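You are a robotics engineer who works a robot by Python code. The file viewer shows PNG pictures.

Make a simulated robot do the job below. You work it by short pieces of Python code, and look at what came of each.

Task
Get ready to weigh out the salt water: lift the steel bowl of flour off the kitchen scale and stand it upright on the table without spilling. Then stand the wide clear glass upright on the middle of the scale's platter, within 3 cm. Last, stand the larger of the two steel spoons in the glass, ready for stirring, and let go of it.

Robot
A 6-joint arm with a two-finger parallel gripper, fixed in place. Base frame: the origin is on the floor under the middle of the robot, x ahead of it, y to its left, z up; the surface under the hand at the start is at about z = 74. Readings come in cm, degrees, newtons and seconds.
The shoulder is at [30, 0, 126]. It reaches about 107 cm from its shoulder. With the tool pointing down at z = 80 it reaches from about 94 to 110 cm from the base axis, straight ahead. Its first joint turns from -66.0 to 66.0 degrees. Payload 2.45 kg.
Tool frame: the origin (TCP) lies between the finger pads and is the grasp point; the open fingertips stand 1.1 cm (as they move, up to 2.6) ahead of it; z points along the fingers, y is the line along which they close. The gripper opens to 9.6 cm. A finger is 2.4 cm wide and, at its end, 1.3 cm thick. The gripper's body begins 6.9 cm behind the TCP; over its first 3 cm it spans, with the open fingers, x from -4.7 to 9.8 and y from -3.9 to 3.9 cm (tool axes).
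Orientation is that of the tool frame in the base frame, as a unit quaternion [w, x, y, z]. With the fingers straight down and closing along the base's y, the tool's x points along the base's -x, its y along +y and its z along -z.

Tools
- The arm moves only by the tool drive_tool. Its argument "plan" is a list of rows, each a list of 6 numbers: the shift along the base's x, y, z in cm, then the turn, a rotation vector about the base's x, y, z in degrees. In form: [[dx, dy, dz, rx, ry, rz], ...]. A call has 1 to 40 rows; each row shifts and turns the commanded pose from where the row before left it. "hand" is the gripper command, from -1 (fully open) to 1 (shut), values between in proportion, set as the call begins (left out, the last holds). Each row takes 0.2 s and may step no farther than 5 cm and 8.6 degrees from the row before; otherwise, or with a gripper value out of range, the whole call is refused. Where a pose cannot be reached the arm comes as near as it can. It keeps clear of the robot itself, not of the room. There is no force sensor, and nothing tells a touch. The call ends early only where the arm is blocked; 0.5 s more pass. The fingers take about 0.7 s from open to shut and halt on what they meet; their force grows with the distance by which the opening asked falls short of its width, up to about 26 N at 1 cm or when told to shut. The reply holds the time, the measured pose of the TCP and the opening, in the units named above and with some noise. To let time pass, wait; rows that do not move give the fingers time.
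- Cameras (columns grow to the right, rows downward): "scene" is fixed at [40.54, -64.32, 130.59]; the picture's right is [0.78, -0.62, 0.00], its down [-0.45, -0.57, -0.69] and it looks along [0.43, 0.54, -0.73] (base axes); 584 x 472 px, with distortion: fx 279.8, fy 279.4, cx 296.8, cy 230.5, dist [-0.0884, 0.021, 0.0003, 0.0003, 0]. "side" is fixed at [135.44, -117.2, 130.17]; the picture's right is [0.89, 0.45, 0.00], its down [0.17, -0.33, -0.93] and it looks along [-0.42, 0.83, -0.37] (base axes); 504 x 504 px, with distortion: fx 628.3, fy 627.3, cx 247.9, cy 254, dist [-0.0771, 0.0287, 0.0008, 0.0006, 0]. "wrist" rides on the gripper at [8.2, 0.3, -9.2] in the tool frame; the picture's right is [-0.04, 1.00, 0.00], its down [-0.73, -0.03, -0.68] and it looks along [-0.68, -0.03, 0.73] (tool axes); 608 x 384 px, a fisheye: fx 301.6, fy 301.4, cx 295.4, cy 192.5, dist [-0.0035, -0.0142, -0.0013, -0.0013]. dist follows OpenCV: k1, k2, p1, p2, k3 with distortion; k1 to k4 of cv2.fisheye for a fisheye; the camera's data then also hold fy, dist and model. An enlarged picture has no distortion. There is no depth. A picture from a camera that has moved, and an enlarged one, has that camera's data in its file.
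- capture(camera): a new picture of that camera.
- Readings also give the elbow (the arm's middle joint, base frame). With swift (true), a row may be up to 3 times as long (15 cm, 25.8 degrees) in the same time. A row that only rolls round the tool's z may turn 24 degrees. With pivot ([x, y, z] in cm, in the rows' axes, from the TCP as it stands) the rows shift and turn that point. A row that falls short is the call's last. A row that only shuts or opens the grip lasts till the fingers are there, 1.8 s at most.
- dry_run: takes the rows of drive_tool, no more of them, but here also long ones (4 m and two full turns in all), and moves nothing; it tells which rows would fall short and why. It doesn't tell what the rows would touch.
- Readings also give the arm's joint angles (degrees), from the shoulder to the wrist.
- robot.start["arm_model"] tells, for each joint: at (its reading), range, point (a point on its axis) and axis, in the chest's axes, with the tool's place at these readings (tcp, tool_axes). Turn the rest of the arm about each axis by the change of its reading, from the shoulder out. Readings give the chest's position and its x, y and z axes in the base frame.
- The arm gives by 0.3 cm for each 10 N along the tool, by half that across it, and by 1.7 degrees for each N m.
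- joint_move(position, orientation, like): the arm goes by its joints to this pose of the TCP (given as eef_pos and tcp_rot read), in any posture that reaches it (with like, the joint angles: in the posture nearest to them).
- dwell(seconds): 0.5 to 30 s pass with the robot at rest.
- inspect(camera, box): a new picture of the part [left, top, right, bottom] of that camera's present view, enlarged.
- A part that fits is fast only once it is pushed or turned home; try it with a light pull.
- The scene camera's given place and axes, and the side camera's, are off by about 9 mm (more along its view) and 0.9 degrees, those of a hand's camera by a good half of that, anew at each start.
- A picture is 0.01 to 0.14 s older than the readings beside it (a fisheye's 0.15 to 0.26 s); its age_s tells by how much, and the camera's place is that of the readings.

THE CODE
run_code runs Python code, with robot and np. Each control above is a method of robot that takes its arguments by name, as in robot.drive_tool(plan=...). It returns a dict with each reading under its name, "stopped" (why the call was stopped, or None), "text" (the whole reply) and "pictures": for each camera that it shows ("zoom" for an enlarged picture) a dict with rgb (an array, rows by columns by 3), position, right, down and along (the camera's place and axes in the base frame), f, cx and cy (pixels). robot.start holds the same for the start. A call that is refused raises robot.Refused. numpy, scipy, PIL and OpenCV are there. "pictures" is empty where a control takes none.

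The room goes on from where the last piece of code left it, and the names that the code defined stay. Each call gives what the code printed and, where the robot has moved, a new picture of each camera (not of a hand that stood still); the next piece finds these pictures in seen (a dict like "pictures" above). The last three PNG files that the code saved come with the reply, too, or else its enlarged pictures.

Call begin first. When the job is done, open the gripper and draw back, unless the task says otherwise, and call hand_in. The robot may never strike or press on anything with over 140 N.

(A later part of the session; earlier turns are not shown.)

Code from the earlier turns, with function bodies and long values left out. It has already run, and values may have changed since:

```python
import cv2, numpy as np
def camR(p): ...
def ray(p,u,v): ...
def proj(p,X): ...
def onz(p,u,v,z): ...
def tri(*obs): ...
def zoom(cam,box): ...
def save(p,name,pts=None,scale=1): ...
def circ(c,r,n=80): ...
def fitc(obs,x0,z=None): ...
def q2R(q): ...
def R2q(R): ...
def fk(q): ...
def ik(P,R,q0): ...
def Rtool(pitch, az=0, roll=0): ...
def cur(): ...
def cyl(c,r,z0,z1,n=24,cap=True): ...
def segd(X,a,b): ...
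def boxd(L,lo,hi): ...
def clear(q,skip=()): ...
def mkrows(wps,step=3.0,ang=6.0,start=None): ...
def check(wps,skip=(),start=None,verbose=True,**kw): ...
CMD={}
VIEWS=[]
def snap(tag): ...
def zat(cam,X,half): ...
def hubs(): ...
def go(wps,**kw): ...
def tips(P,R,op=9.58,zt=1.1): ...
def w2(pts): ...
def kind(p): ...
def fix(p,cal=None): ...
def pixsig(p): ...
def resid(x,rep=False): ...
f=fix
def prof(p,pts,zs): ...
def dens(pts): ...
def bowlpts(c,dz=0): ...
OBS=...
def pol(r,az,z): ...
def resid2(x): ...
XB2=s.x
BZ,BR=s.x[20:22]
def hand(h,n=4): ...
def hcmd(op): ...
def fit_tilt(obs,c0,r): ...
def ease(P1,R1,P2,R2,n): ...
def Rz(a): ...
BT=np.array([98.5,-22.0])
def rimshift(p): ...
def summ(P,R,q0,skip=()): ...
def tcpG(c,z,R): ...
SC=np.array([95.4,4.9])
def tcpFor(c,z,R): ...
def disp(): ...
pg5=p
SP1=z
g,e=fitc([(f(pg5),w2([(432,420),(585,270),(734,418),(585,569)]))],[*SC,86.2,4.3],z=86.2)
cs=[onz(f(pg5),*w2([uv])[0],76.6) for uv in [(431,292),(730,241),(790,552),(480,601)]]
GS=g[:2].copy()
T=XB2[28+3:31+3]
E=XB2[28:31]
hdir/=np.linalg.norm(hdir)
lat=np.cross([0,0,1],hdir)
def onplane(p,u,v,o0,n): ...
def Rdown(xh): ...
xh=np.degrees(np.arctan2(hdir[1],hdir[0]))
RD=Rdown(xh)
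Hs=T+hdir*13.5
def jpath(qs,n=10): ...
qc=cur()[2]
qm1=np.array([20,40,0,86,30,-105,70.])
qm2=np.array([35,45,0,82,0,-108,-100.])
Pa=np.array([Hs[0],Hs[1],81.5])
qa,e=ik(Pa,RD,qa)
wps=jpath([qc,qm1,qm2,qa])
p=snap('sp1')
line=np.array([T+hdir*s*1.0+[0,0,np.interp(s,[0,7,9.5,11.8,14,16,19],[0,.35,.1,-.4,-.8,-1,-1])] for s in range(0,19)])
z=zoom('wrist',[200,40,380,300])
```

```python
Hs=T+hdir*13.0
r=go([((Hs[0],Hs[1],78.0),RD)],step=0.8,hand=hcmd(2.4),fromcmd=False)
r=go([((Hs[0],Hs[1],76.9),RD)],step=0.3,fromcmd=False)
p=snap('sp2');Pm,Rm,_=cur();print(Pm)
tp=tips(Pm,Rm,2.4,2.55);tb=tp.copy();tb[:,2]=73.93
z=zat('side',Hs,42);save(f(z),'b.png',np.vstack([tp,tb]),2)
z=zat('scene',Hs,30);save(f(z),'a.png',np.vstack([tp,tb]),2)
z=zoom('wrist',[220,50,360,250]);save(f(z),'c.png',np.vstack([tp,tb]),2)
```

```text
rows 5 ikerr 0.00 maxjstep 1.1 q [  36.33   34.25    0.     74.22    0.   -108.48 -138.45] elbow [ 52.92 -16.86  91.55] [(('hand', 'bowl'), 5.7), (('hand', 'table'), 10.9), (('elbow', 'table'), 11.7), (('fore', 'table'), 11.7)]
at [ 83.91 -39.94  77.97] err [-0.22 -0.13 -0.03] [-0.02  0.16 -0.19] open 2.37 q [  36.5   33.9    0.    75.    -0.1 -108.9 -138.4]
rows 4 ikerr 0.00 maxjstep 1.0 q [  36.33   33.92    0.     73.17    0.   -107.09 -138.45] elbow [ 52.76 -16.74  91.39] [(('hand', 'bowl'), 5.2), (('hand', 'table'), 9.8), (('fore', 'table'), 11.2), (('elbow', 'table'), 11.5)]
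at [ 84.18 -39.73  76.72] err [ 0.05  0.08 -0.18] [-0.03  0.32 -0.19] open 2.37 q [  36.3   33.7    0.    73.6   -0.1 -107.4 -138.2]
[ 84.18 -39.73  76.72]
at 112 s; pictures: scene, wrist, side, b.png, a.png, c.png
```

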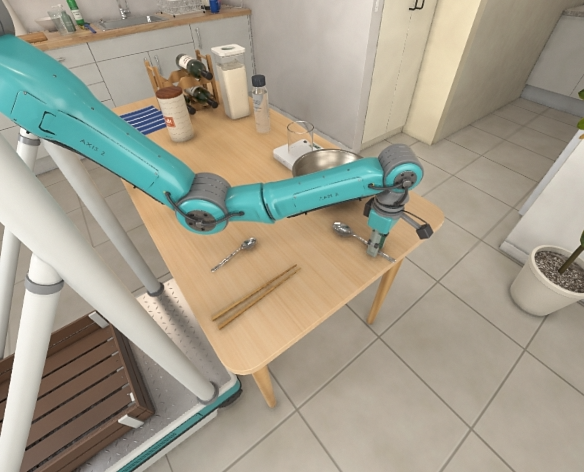

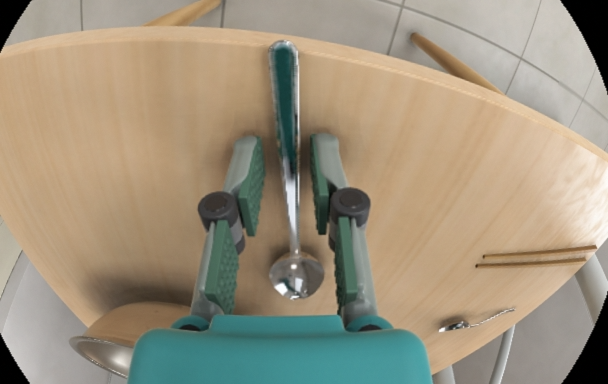

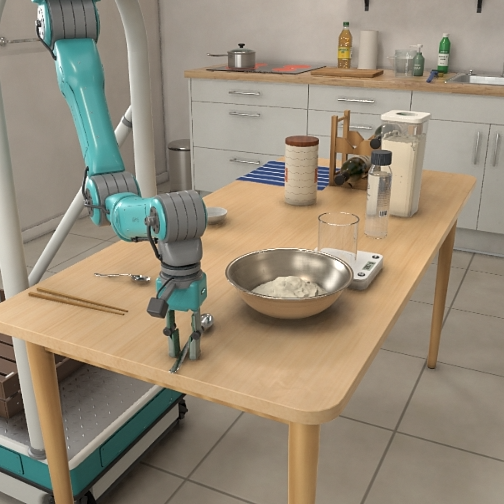

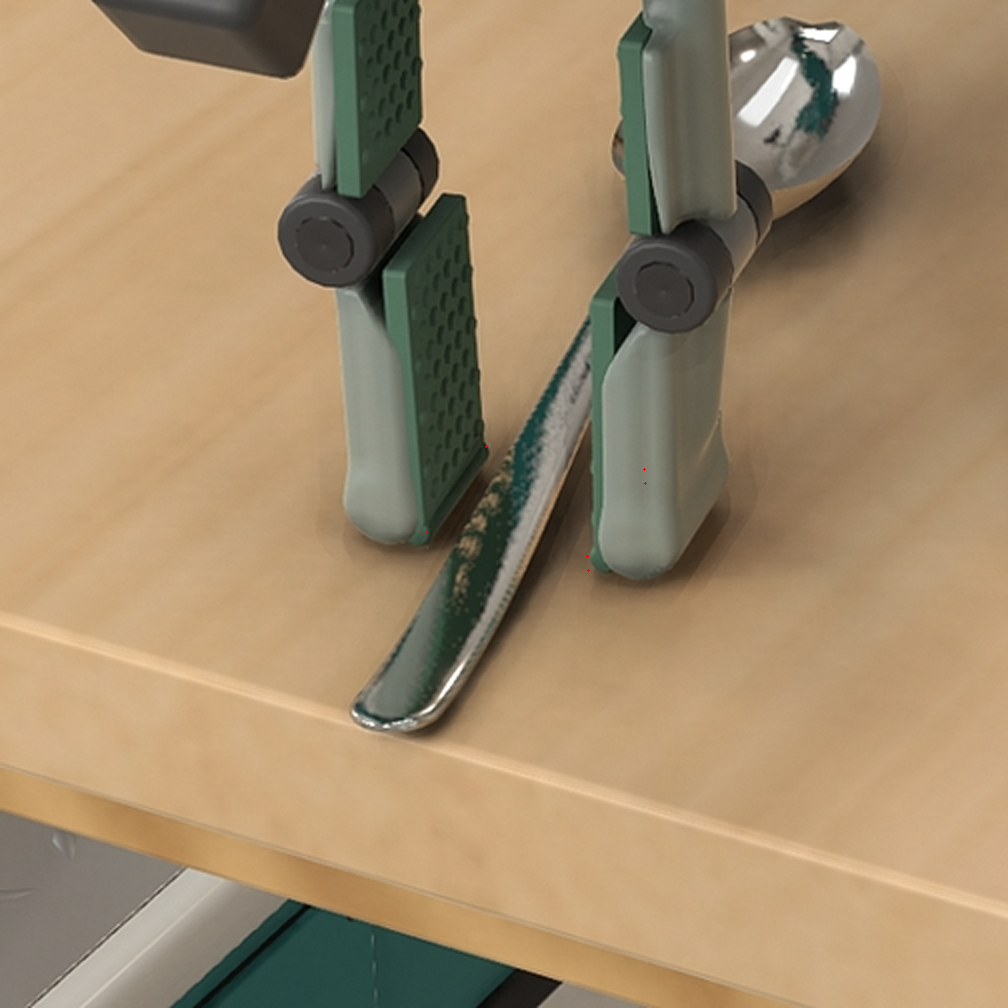

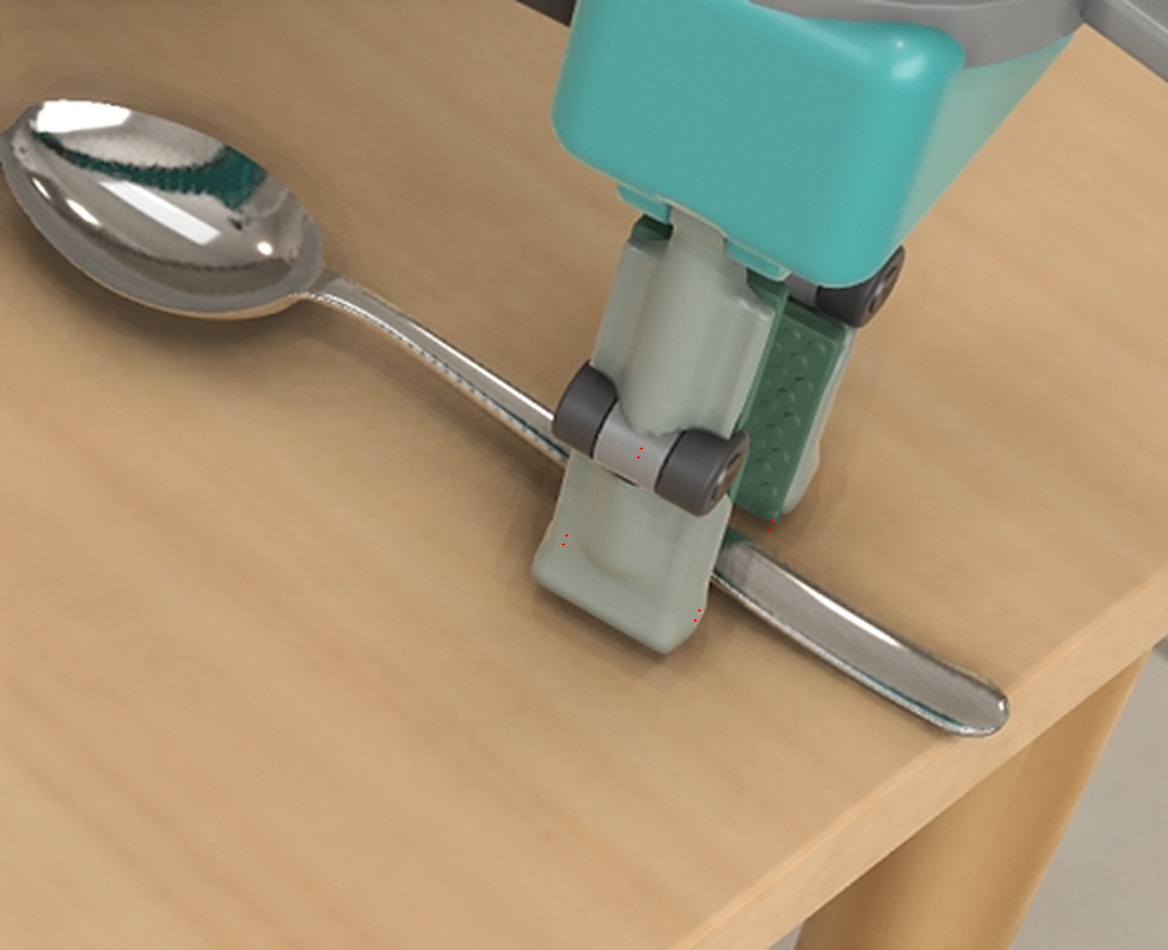

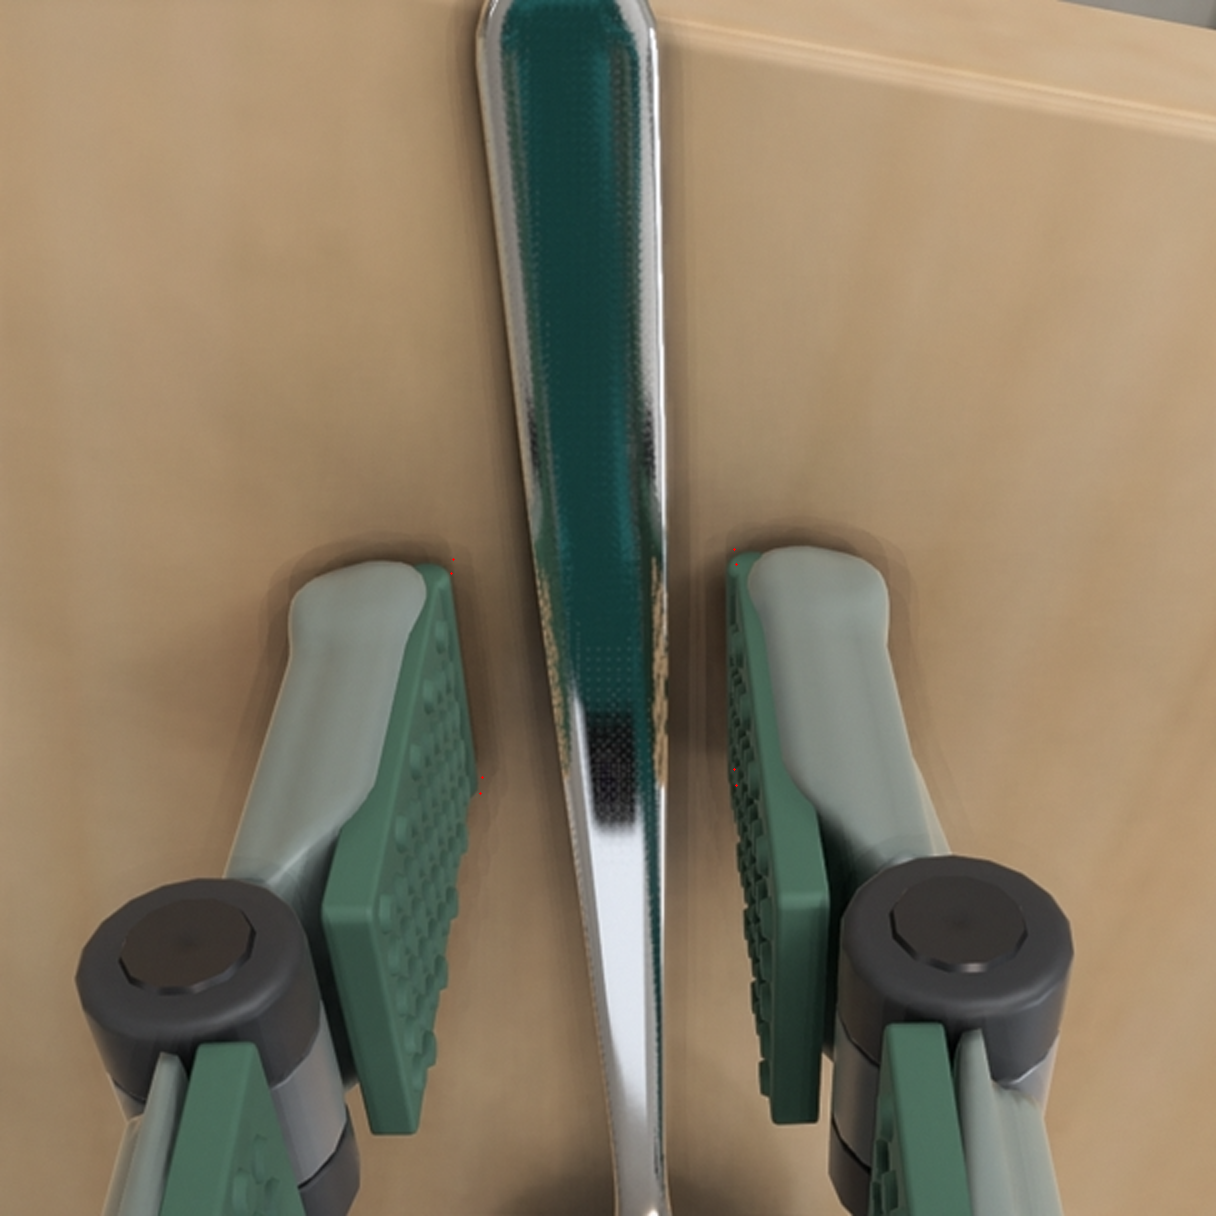

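```python
r=go([(CMD['P']+[-0.05,0,-0.1],RD)],step=0.3)
hand(hcmd(1.6),3);hand(hcmd(0.9),3);hand(1,5)
Pgs,Rgs,_=cur();pA=snap('sp3')
r=go([(CMD['P']+[0,0,2.5],RD)],step=0.4)
p=snap('sp4');save(f(p),'c.png',None,2)
Pm,Rm,_=cur();Lb=(line-Pgs)@Rgs
z=zat('scene',Hs+[0,3,2],36);save(f(z),'a.png',Pm+Lb@Rm.T,2)
z=zat('side',Hs+[0,3,2],45);save(f(z),'b.png',Pm+Lb@Rm.T,2)
```

```text
rows 1 ikerr 0.00 maxjstep 0.4 q [  36.36   33.84    0.     73.17    0.   -107.01 -138.48] elbow [ 52.71 -16.72  91.35] [(('hand', 'bowl'), 5.1), (('hand', 'table'), 9.7), (('fore', 'table'), 11.1), (('elbow', 'table'), 11.4)]
at [ 84.19 -39.73  76.68] err [ 0.11  0.08 -0.12] [-0.02  0.16 -0.19] open 2.37 q [  36.3   33.6    0.    73.6   -0.1 -107.3 -138.2]
hand 0.6666666666666666 open 1.66 at [84.19, -39.71, 76.68] None
hand 0.8125 open 1.08 at [84.25, -39.81, 76.65] None
hand 1 open 1.08 at [84.25, -39.79, 76.65] None
rows 7 ikerr 0.00 maxjstep 0.5 q [  36.36   34.62    0.     75.5     0.   -110.13 -138.48] elbow [ 53.1  -17.    91.74] [(('hand', 'bowl'), 5.3), (('hand', 'table'), 10.1), (('fore', 'table'), 11.3), (('elbow', 'table'), 11.5)]
at [ 84.07 -39.82  79.14] err [-0.01 -0.01 -0.16] [-0.03  0.32 -0.26] open 1.08 q [  36.3   34.6    0.    75.8   -0.2 -110.5 -138.3]
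at 119 s; pictures: scene, wrist, side, c.png, a.png, b.png
```

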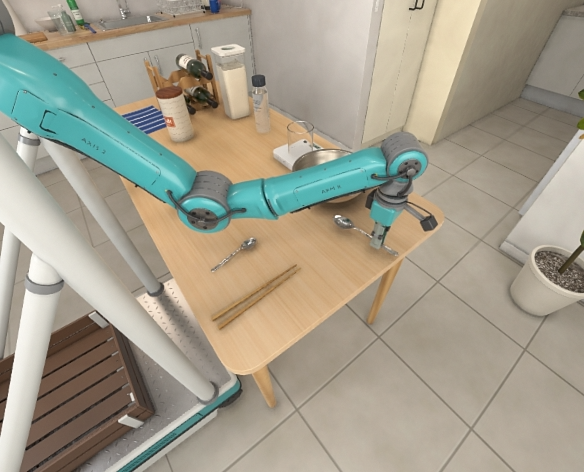

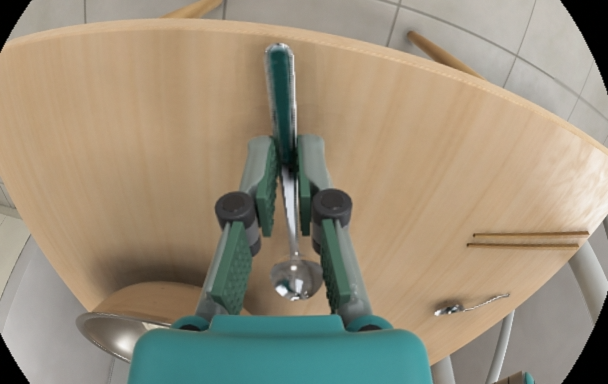

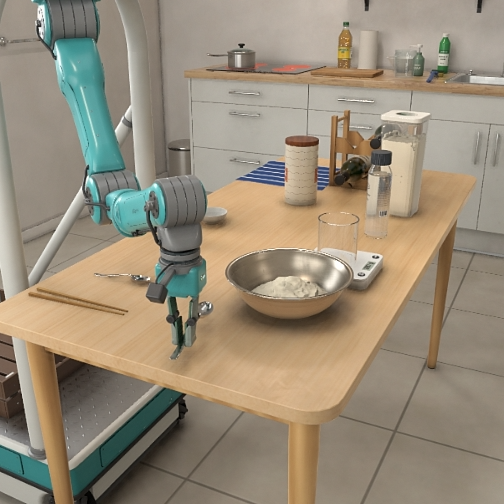

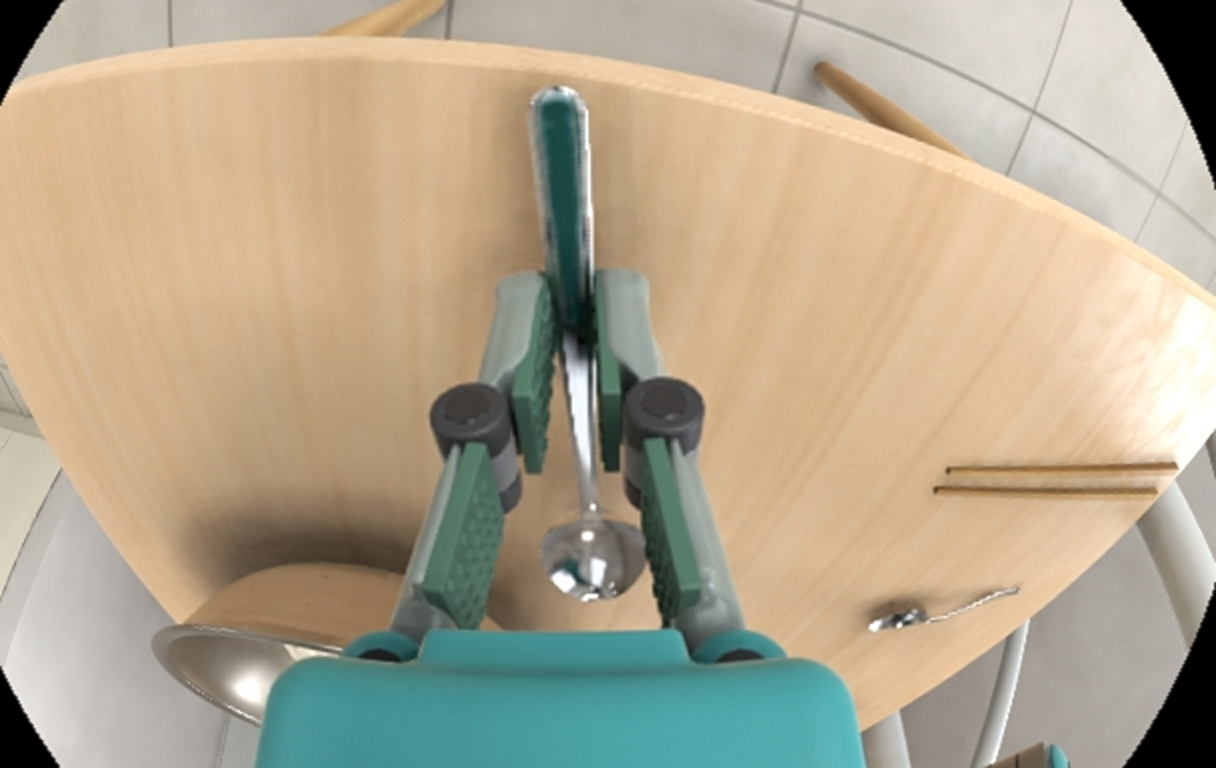

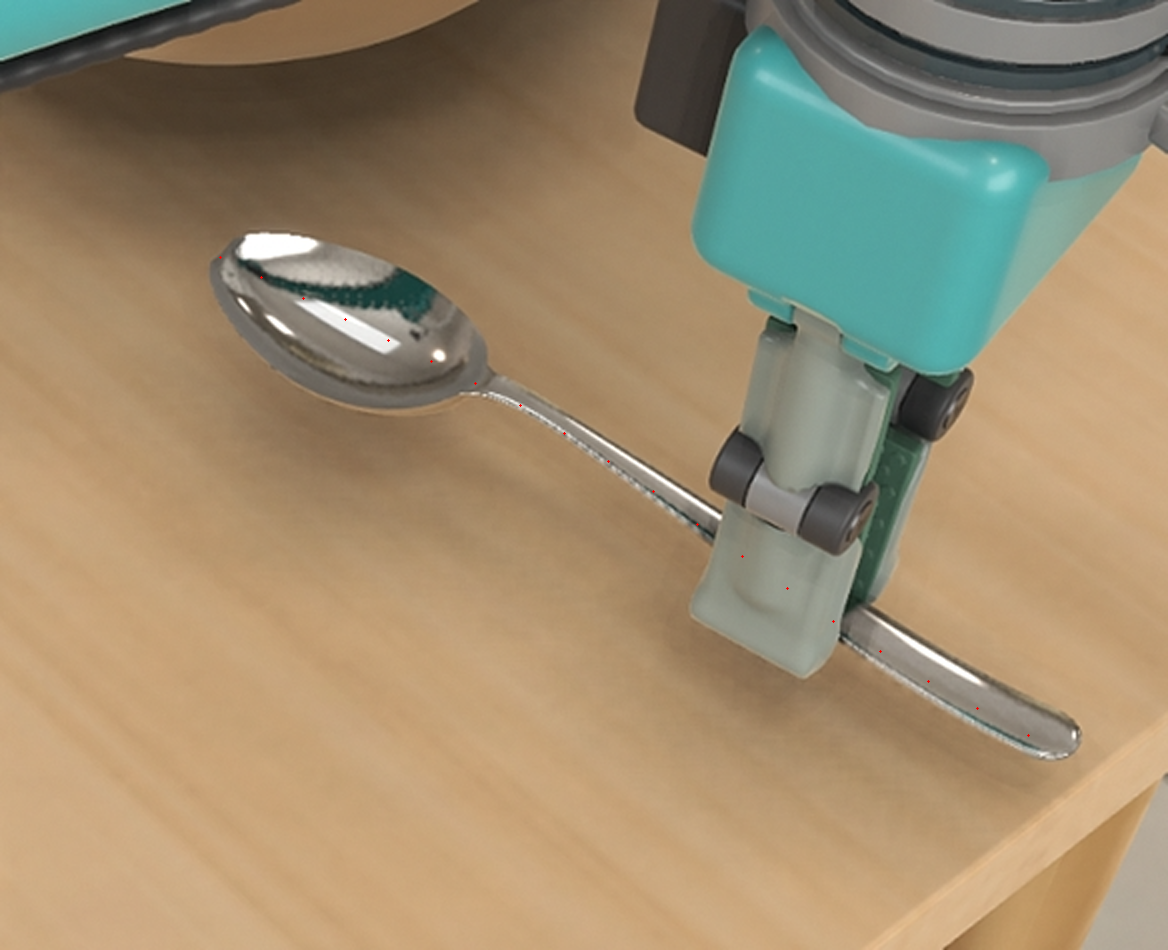

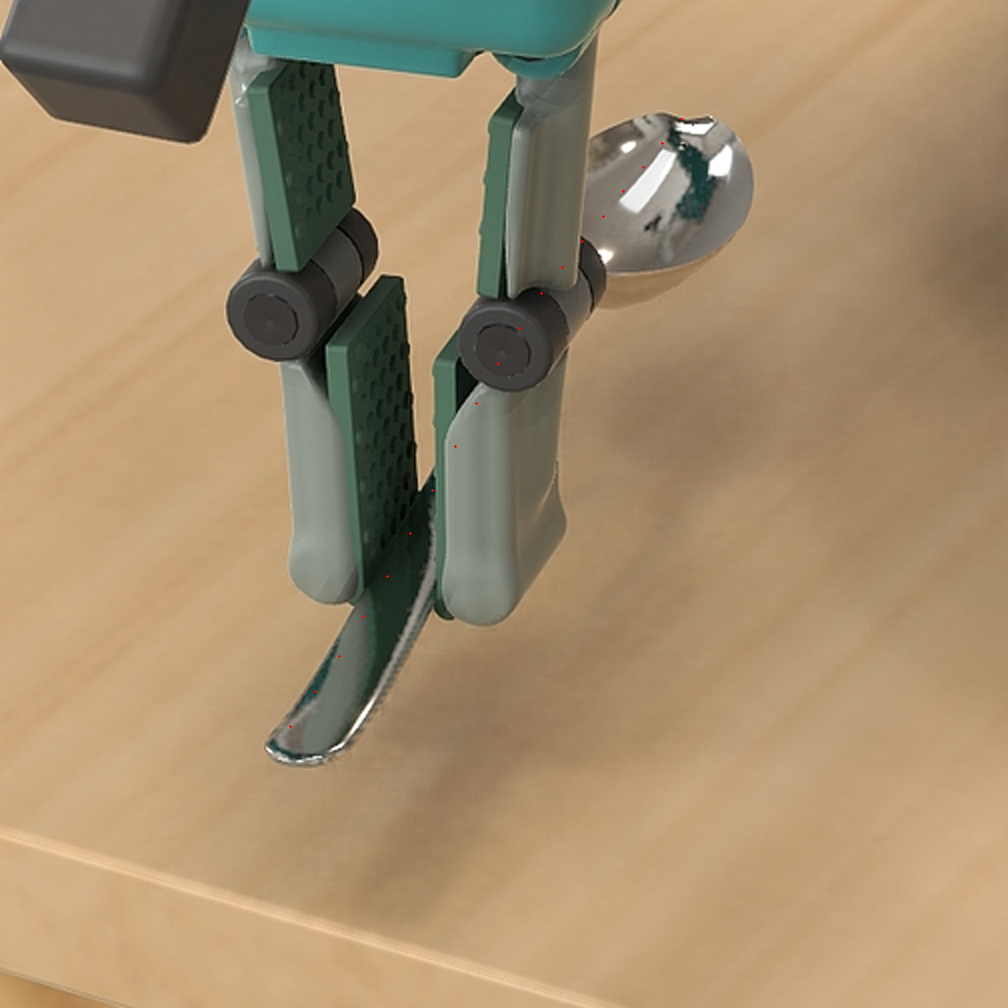

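```python
S_=[]
for s in np.linspace(0,6.1,14):
    hw=max(0.5,2.05*np.sqrt(max(0,1-((s-3.1)/3.15)**2)))
    for w in np.linspace(-hw,hw,7):
        h=1.3-1.3*max(0,1-((s-3.1)/3.15)**2-(w/2.05)**2)**.7;S_.append((s,w,h))
for s in np.linspace(6.3,18.75,30):
    hw=np.interp(s,[6,8,17,19],[.3,.28,.7,.7]);h=np.interp(s,[6,7.3,9.5,11.8,14,16.2,17.4,18.8],[1.3,1.45,1.2,.7,.3,0,0,.1])
    for w in (-hw,0,hw): S_.append((s,w,h))
S_=np.array(S_);SW=np.array([T[0],T[1],73.93])+S_[:,:1]*hdir+S_[:,1:2]*lat+S_[:,2:]*np.array([0,0,1.])
SB=(SW-Pgs)@Rgs;TIP=(np.array([T[0],T[1],75.2])-Pgs)@Rgs;print(TIP)
FING=np.array([[x,y,z] for x in(-1.3,1.3) for y in(-2.6,-1.2,0.5,-.5,1.2,2.6) for z in np.linspace(-4,2.6,12)])
def gdist(X):
    r=np.hypot(X[:,0]-GS[0],X[:,1]-GS[1]);a=np.abs(r-4.2)-.15;b=X[:,2]-86.25
    return np.hypot(np.maximum(a,0),np.maximum(b,0))+np.minimum(np.maximum(a,b),0)
def spose(hd,pitch,off,ztip):
    R=Rtool(pitch,hd,180);H=np.array([np.cos(np.radians(hd)),np.sin(np.radians(hd))])
    return np.array([*(GS-off*H),ztip])-R@TIP,R
for pitch in (25,30,33,36):
    P,R=spose(70,pitch,3.3,77.4);X=P+SB@R.T;d=gdist(X)
    print(pitch,P,'bowl-wall',d[S_[:,0]<6.2].min().round(2),'handle-rim',d[S_[:,0]>6.2].min().round(2),'fingers',gdist(P+FING@R.T).min().round(2),'low',X[:,2].min().round(2))
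for hd in (55,65,75,85):
    for pitch in (20,32):
        o=[]
        for zt in (77.4,88.5):
            P,R=spose(hd,pitch,2.5,zt);q,e,k,c=summ(P,R,[10,30,0,85,55,-100,110]);o.append((q.round(0),round(e,1),k,round(float(c),1)))
        print(hd,pitch,o)
```

```text
[-13.01   0.15   1.46]
25 [95.39  5.71 89.81] bowl-wall 0.68 handle-rim 2.41 fingers 1.3 low 77.36
30 [95.76  6.71 89.4 ] bowl-wall 0.68 handle-rim 1.43 fingers 0.72 low 77.36
33 [95.97  7.29 89.1 ] bowl-wall 0.68 handle-rim 0.83 fingers 0.35 low 77.35
36 [96.18  7.86 88.78] bowl-wall 0.69 handle-rim 0.24 fingers 0.17 low 77.35
55 20 [(array([ 12.,  17.,   0.,  98.,  62., -79., 122.]), np.float64(0.0), ('elbow', 'timer'), 1.1), (array([ 12.,  24.,   0., 106.,  60., -86., 134.]), np.float64(0.0), ('elbow', 'timer'), 1.5)]
55 32 [(array([  8.,  21.,   0.,  97.,  49., -85., 128.]), np.float64(0.0), ('elbow', 'timer'), 0.1), (array([  8.,  28.,   0., 104.,  49., -94., 138.]), np.float64(0.0), ('elbow', 'timer'), 2.8)]
65 20 [(array([ 13.,  22.,   0.,  91.,  67., -88., 115.]), np.float64(0.0), ('elbow', 'timer'), 1.5), (array([ 13.,  27.,   0., 100.,  67., -93., 128.]), np.float64(0.0), ('elbow', 'timer'), 3.1)]
65 32 [(array([  9.,  24.,   0.,  92.,  55., -91., 120.]), np.float64(0.0), ('elbow', 'timer'), 1.2), (array([  9.,  31.,   0.,  99.,  56., -99., 132.]), np.float64(0.0), ('elbow', 'timer'), 4.3)]
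75 20 [(array([ 14.,  26.,   0.,  84.,  71., -96., 110.]), np.float64(0.0), ('elbow', 'timer'), 2.6), (array([  14.,   31.,    0.,   93.,   73., -100.,  123.]), np.float64(0.0), ('elbow', 'timer'), 5.3)]
75 32 [(array([ 10.,  28.,   0.,  87.,  59., -98., 114.]), np.float64(0.0), ('hand', 'glass'), 2.5), (array([  10.,   34.,    0.,   94.,   61., -105.,  125.]), np.float64(0.0), ('elbow', 'timer'), 6.0)]
85 20 [(array([  14.,   31.,    0.,   77.,   73., -104.,  104.]), np.float64(0.0), ('hand', 'glass'), 3.6), (array([  14.,   35.,    0.,   85.,   77., -107.,  117.]), np.float64(0.0), ('elbow', 'timer'), 7.9)]
85 32 [(array([  10.,   31.,    0.,   81.,   61., -105.,  107.]), np.float64(0.0), ('hand', 'glass'), 2.5), (array([  10.,   37.,    0.,   88.,   65., -111.,  119.]), np.float64(0.0), ('elbow', 'timer'), 8.1)]
at 119 s; pictures: none, as the robot has not moved
```

```python
Pab,Rab=spose(78,24,1.6,89.0);qab,e=ik(Pab,Rab,[14,33,0,90,70,-102,120]);print(Pab,qab,e)
qc=cur()[2]
def qof(P,R,q0):
    q,e=ik(np.array(P,float),R,q0);assert e<.1,(e,q);return q
q1=qof((85,-39.5,83),Rtool(86,-36,-138.5),qc)
q2=qof((88,-38,92),Rtool(70,-33,-135),q1)
q3=qof((92,-34,100),Rtool(55,-25,0),q2+[0,0,0,0,0,0,130])
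q4=qof((96,-22,103),Rtool(42,20,130),q3+[0,0,0,0,20,0,90])
q5=qof((95.5,-8,103),Rtool(28,62,176),q4)
qs=[qc,q1,q2,q3,q4,q5,qab]
for q in qs: print(q)
wps=jpath(qs);wps[-1]=(Pab,Rab)
def spclear(wps):
    m={}
    for P,R in wps:
        X=P+SB[::3]@R.T
        for n in ('bowl','glass','bottle'):
            m[n]=min(m.get(n,99),np.linalg.norm(X[:,None]-OBS[n][None],axis=2).min())
    return m
print(spclear(wps));check(wps,ang=8)
print(np.array([np.r_[P,P+R@TIP] for P,R in wps])[::4])
```

```text
[ 95.58   7.17 101.48] [  11.64   33.48    0.     91.58   69.8  -103.24  122.77] 5.470667790713889e-14
[  36.3   34.6    0.    75.8   -0.2 -110.5 -138.3]
[  35.68   34.78    0.     80.72   -0.02 -111.51 -138.19]
[  33.27   34.04    0.     94.5     0.1  -108.54 -135.22]
[  29.56   34.37    0.    103.54    2.69 -102.99   -3.14]
[ 28.68  33.67   0.   104.29  34.49 -99.69  99.32]
[  24.18   34.41    0.     94.8    65.53 -104.55  122.99]
[  11.64   33.48    0.     91.58   69.8  -103.24  122.77]
{'bowl': np.float64(2.906277820460556), 'glass': np.float64(2.751828417671894), 'bottle': np.float64(18.176766655971004)}
rows 64 ikerr 0.00 maxjstep 5.4 q [  11.64   33.48    0.     91.58   69.8  -103.24  122.77] elbow [57.42 -5.65 91.17] [(('elbow', 'timer'), 6.3), (('hand', 'bowl'), 7.9), (('fore', 'timer'), 9.4), (('upper', 'timer'), 10.8)]
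[[ 84.53 -39.65  81.23  81.67 -27.    79.43]
 [ 88.   -38.    92.    86.04 -25.88  87.45]
 [ 88.74 -37.44  93.23  91.29 -25.05  89.89]
 [ 89.45 -36.85  94.48  96.12 -25.69  92.97]
 [ 90.12 -36.23  95.75 100.   -27.67  96.45]
 [ 90.75 -35.58  97.04 102.51 -30.66 100.  ]
 [ 91.33 -34.9   98.35 103.46 -34.22 103.23]
 [ 91.87 -34.18  99.67 102.85 -37.86 105.77]
 [ 92.98 -32.19 100.18 101.87 -39.73 106.14]
 [ 94.1  -29.69 100.6  100.56 -40.33 104.65]
 [ 94.98 -27.14 101.21  98.92 -39.6  102.01]
 [ 95.62 -24.56 102.01  97.14 -37.17  98.82]
 [ 96.   -22.   103.    95.28 -32.97  95.9 ]
 [ 96.29 -12.19 102.47  95.67 -19.2   91.43]
 [ 95.94   2.13 101.98  95.11  -2.07  89.6 ]]
at 119 s; pictures: none, as the robot has not moved
```

```python
q1=qof((84,-40.3,83),Rtool(85,-36,-139.5),qc);q2=qof((86.5,-39,92),Rtool(69,-34,-138),q1)
Pab=Pab+[0,0,1.0];qab=qof(Pab,Rab,qab);q5=qof((95.5,-8,104),Rtool(27,62,176),q4)
wps=jpath([qc,q1,q2,q3,q4,q5,qab]);wps[-1]=(Pab,Rab);print(spclear(wps))
r=go(wps,step=1.5,ang=6.5)
p=snap('sp5');Pm,Rm,_=cur();X=Pm+SB@Rm.T;print('tip',Pm+Rm@TIP)
save(f(p),'a.png',np.vstack([X[::2],circ([*GS,86.2],4.35)]),2)
z=zat('side',[*GS,90],70);save(f(z),'b.png',X[::2],2)
z=zat('scene',[*GS,88],45);save(f(z),'c.png',X[::2],2)
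```

```text
{'bowl': np.float64(4.239056700378819), 'glass': np.float64(3.7286826501739507), 'bottle': np.float64(18.599070120723052)}
rows 81 ikerr 0.00 maxjstep 5.4 q [  11.64   34.12    0.     92.07   70.05 -103.63  123.87] elbow [57.8  -5.73 91.49] [(('elbow', 'timer'), 6.7), (('hand', 'bowl'), 7.4), (('fore', 'timer'), 9.7), (('elbow', 'table'), 10.9)]
at [ 95.66   7.3  102.19] err [ 0.08  0.13 -0.29] [-0.08  0.11  0.06] open 1.08 q [  11.5   34.2    0.    92.1   70.  -103.7  124. ]
tip [94.97  3.38 89.72]
at 137 s; pictures: scene, wrist, side, a.png, b.png, c.png
```

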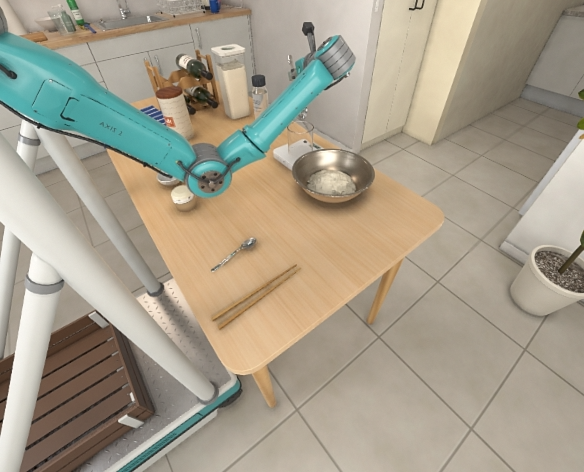

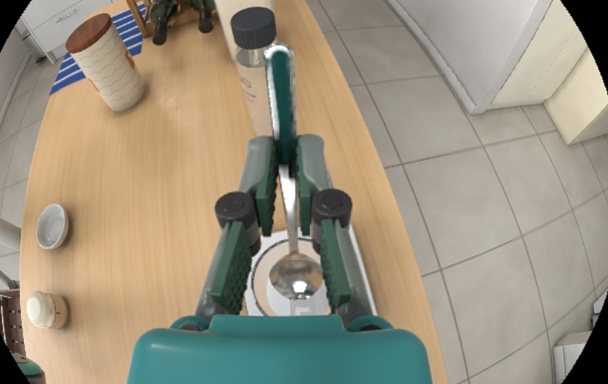

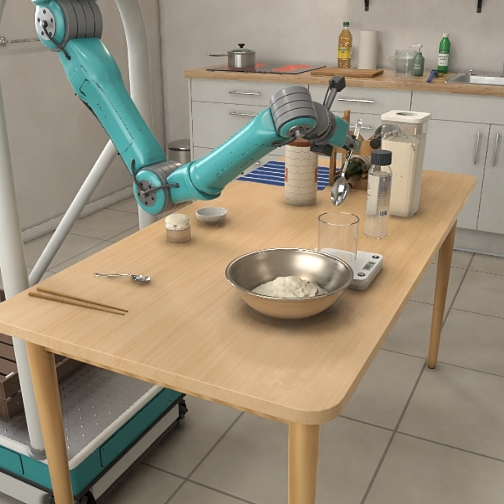

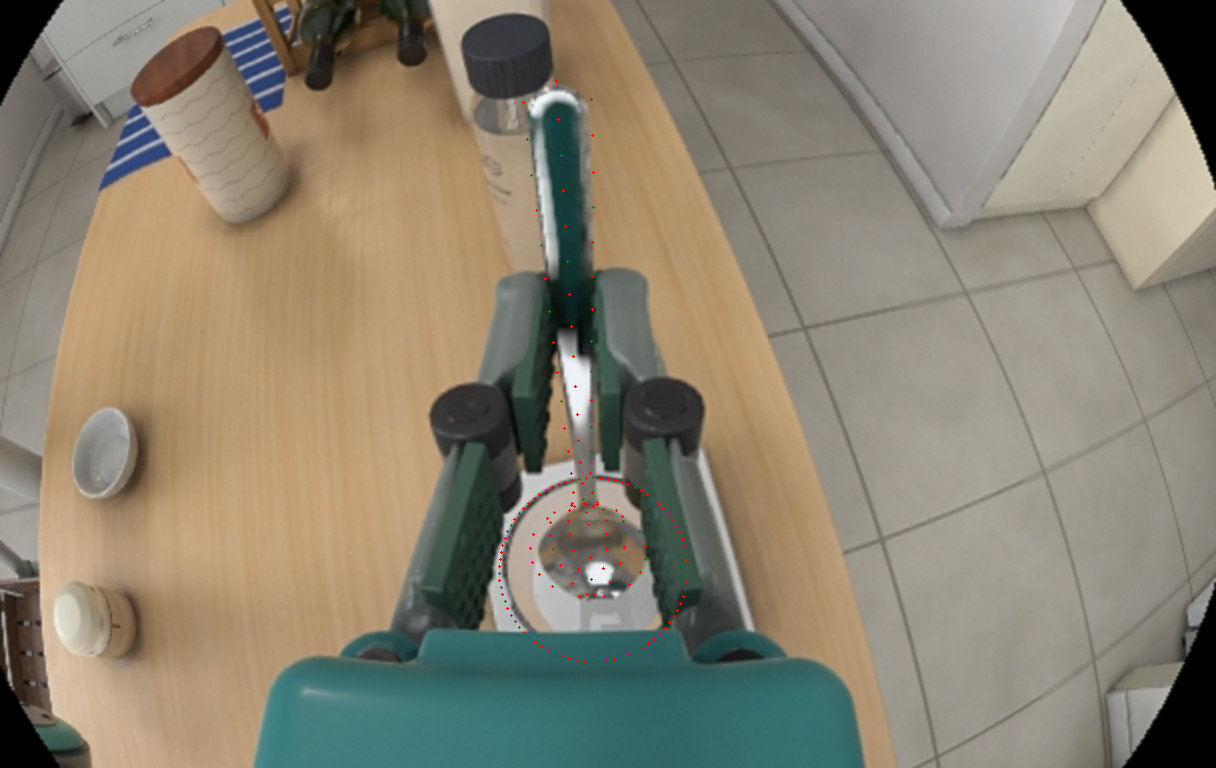

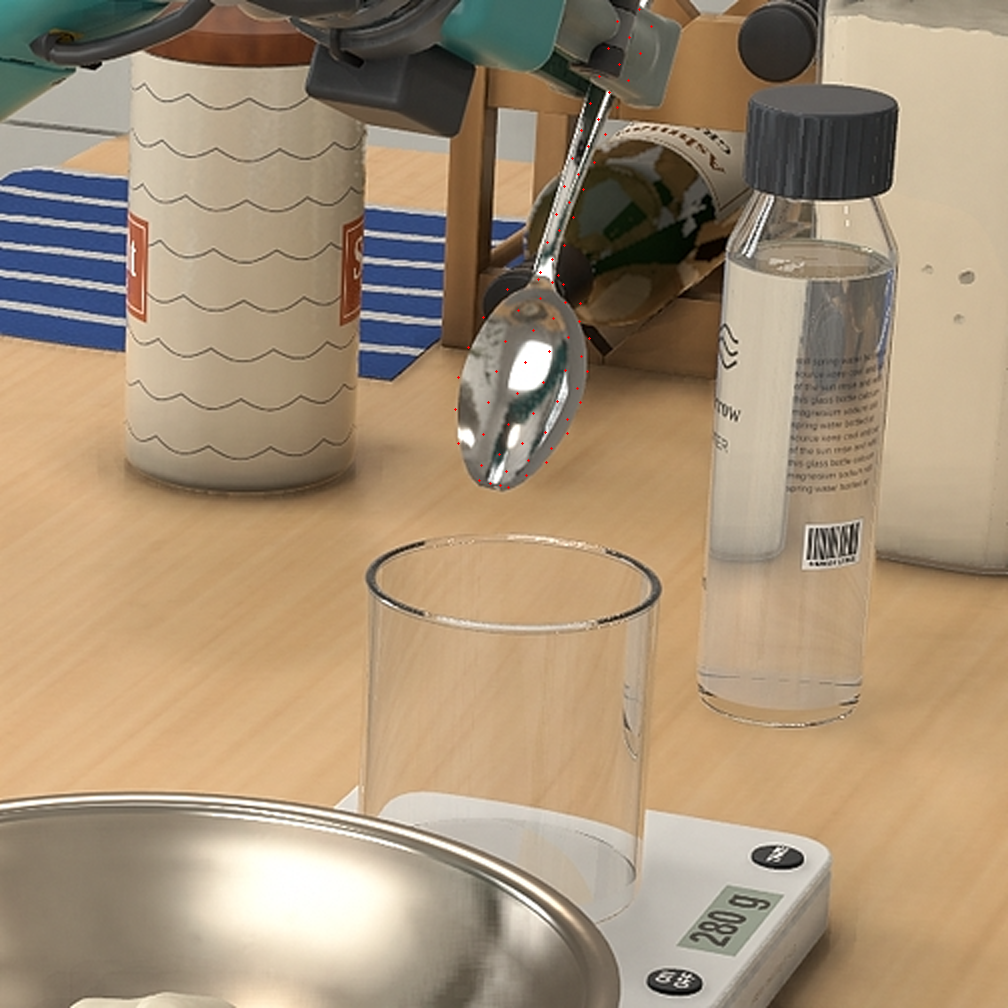

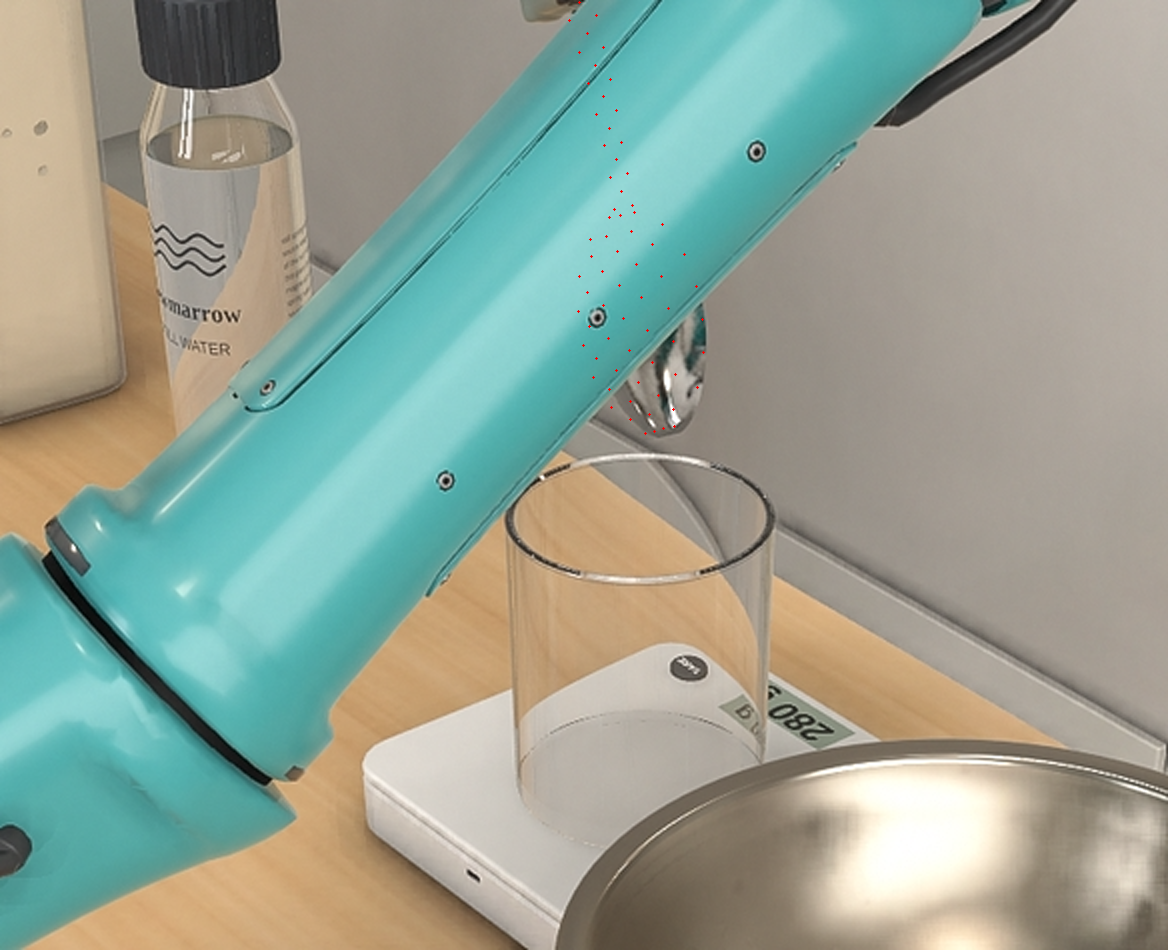

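```python
N1=zoom('side',[210,215,395,400]);save(f(N1),'a.png',circ([*BT,81.15],BR,160),2)
N2=zoom('scene',[270,125,420,245]);save(f(N2),'b.png',circ([*BT,81.15],BR,160),2)
# least height of the hand on the swing to the spoon, from the planned joint path
lows=[]
for P,R in jpath([VIEWS[[v['tag'] for v in VIEWS].index('g5')]['q'],qm1,qm2,qa]):
    c=np.array([[x,y,z] for x in(-5,10.5) for y in(-4.2,4.2) for z in(-14,-6.9)]+[[x,y,2.6] for x in(-1.3,1.3) for y in(-6,6)]);X=P+c@R.T
    lows.append(np.linalg.norm(X[:,None]-OBS['bowl'][None],axis=2).min())
print('least distance of hand corners to the bowl on that swing',min(lows))
```

```text
least distance of hand corners to the bowl on that swing 6.352625124531932
at 137 s; pictures: a.png, b.png
```

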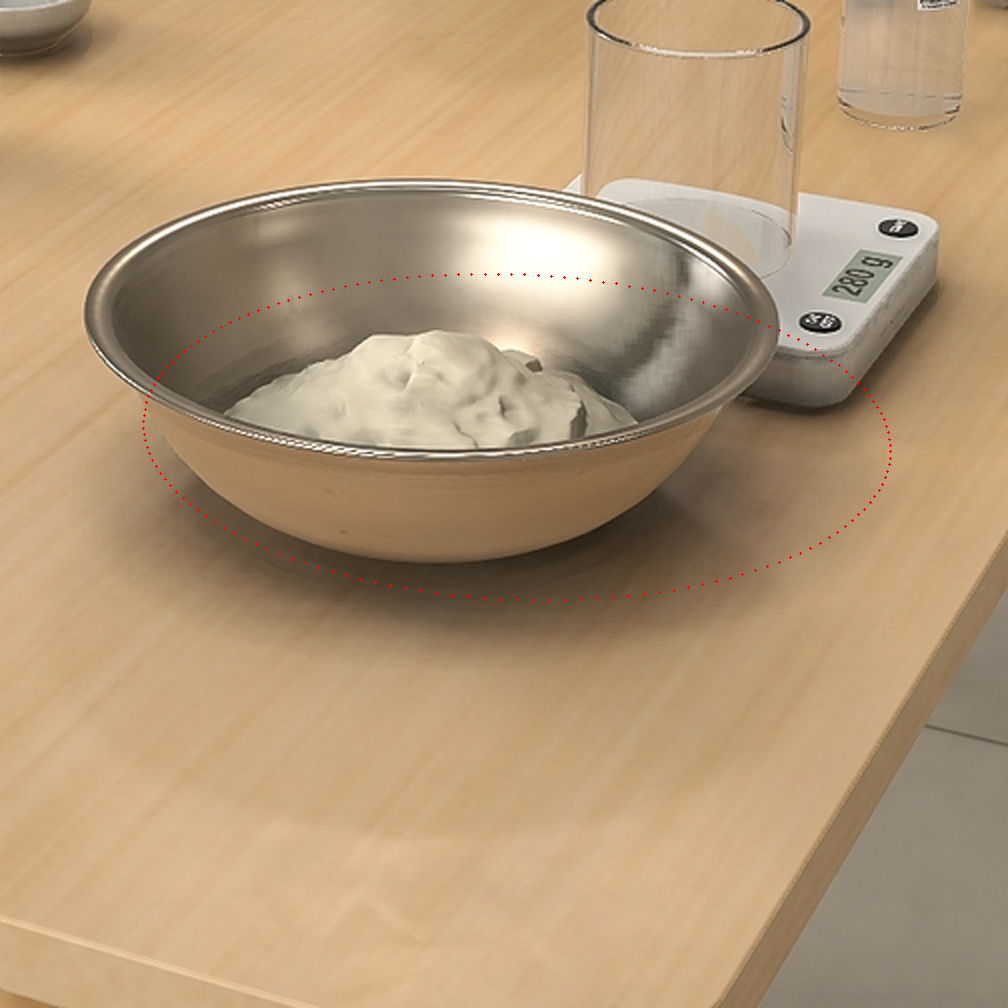

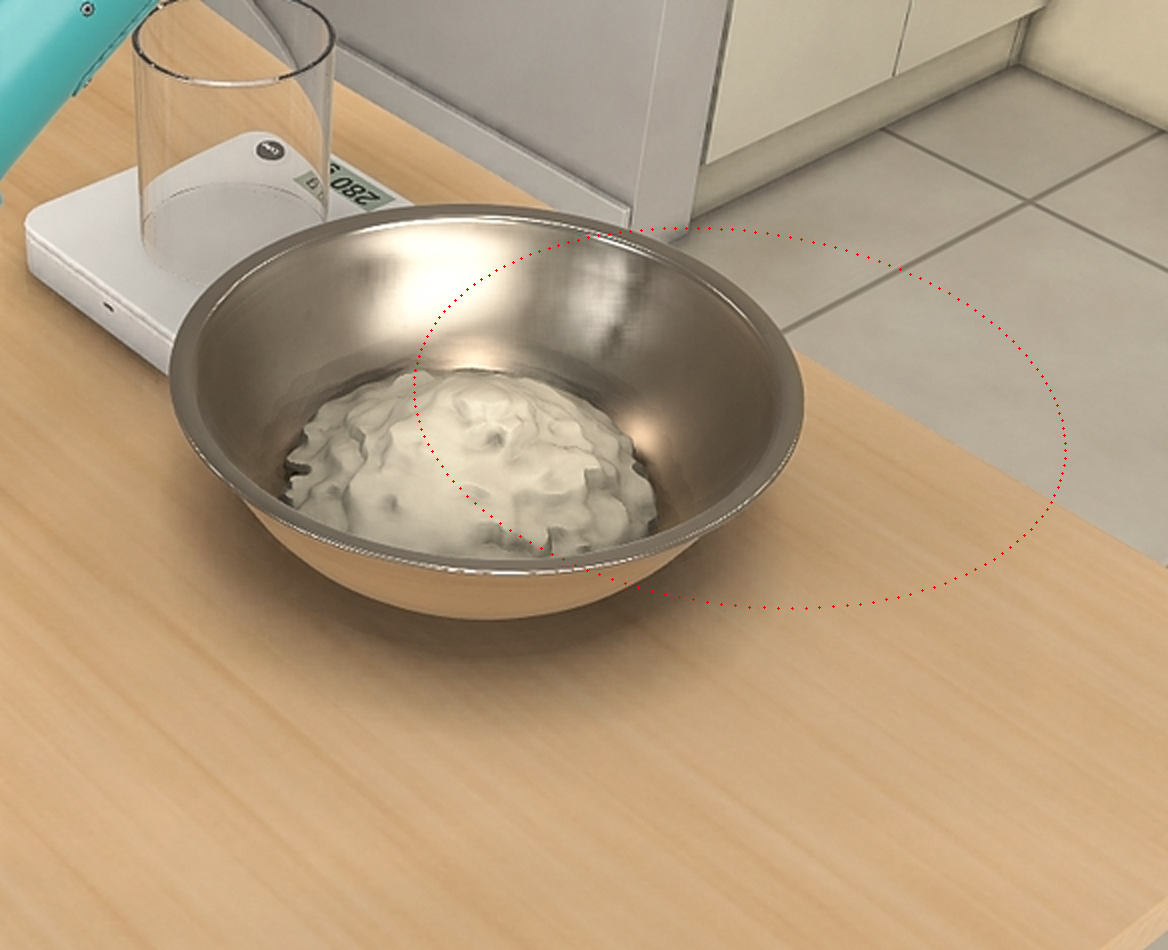

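```python
C,n,e=fit_tilt([(f(N1),w2([(84,310),(410,178),(780,335),(450,462),(200,208),(650,210)])),(f(N2),w2([(169,380),(470,203),(804,400),(500,577),(700,535),(280,520)]))],[92,-14,81.15],BR)
print(C,n,e);BT2=C[:2].copy();OBS['bowl']=bowlpts(BT2,-2.6)
print('gap rim to glass',np.linalg.norm(BT2-GS)-BR-4.35,'bowl centre to scale edge',-2.9-BT2[1])
g1=zoom('side',[295,200,395,300]);g2=zoom('scene',[265,105,345,185])
print(fitc([(f(g1),w2([(232,190),(648,205),(440,122),(440,259)]))],[*GS,86.2,4.3],z=86.25))
save(f(g1),'a.png',np.vstack([circ([*GS,86.25],4.35),circ(C,BR,160)]),2);save(f(g2),'b.png',np.vstack([circ([*GS,86.25],4.35),circ(C,BR,160)]),2)
```

```text
[ 92.32 -14.67  81.13] [-0.   -0.01  1.  ] [ 0.06 -0.05  0.11  0.    0.06  0.08  0.05 -0.05  0.05  0.06 -0.04  0.01]
gap rim to glass 3.1740637654707022 bowl centre to scale edge 11.76970169775278
(array([95.2 ,  4.88, 86.25,  4.43]), array([-0.04, -0.04,  0.03,  0.05,  0.  ]))
at 137 s; pictures: a.png, b.png
```

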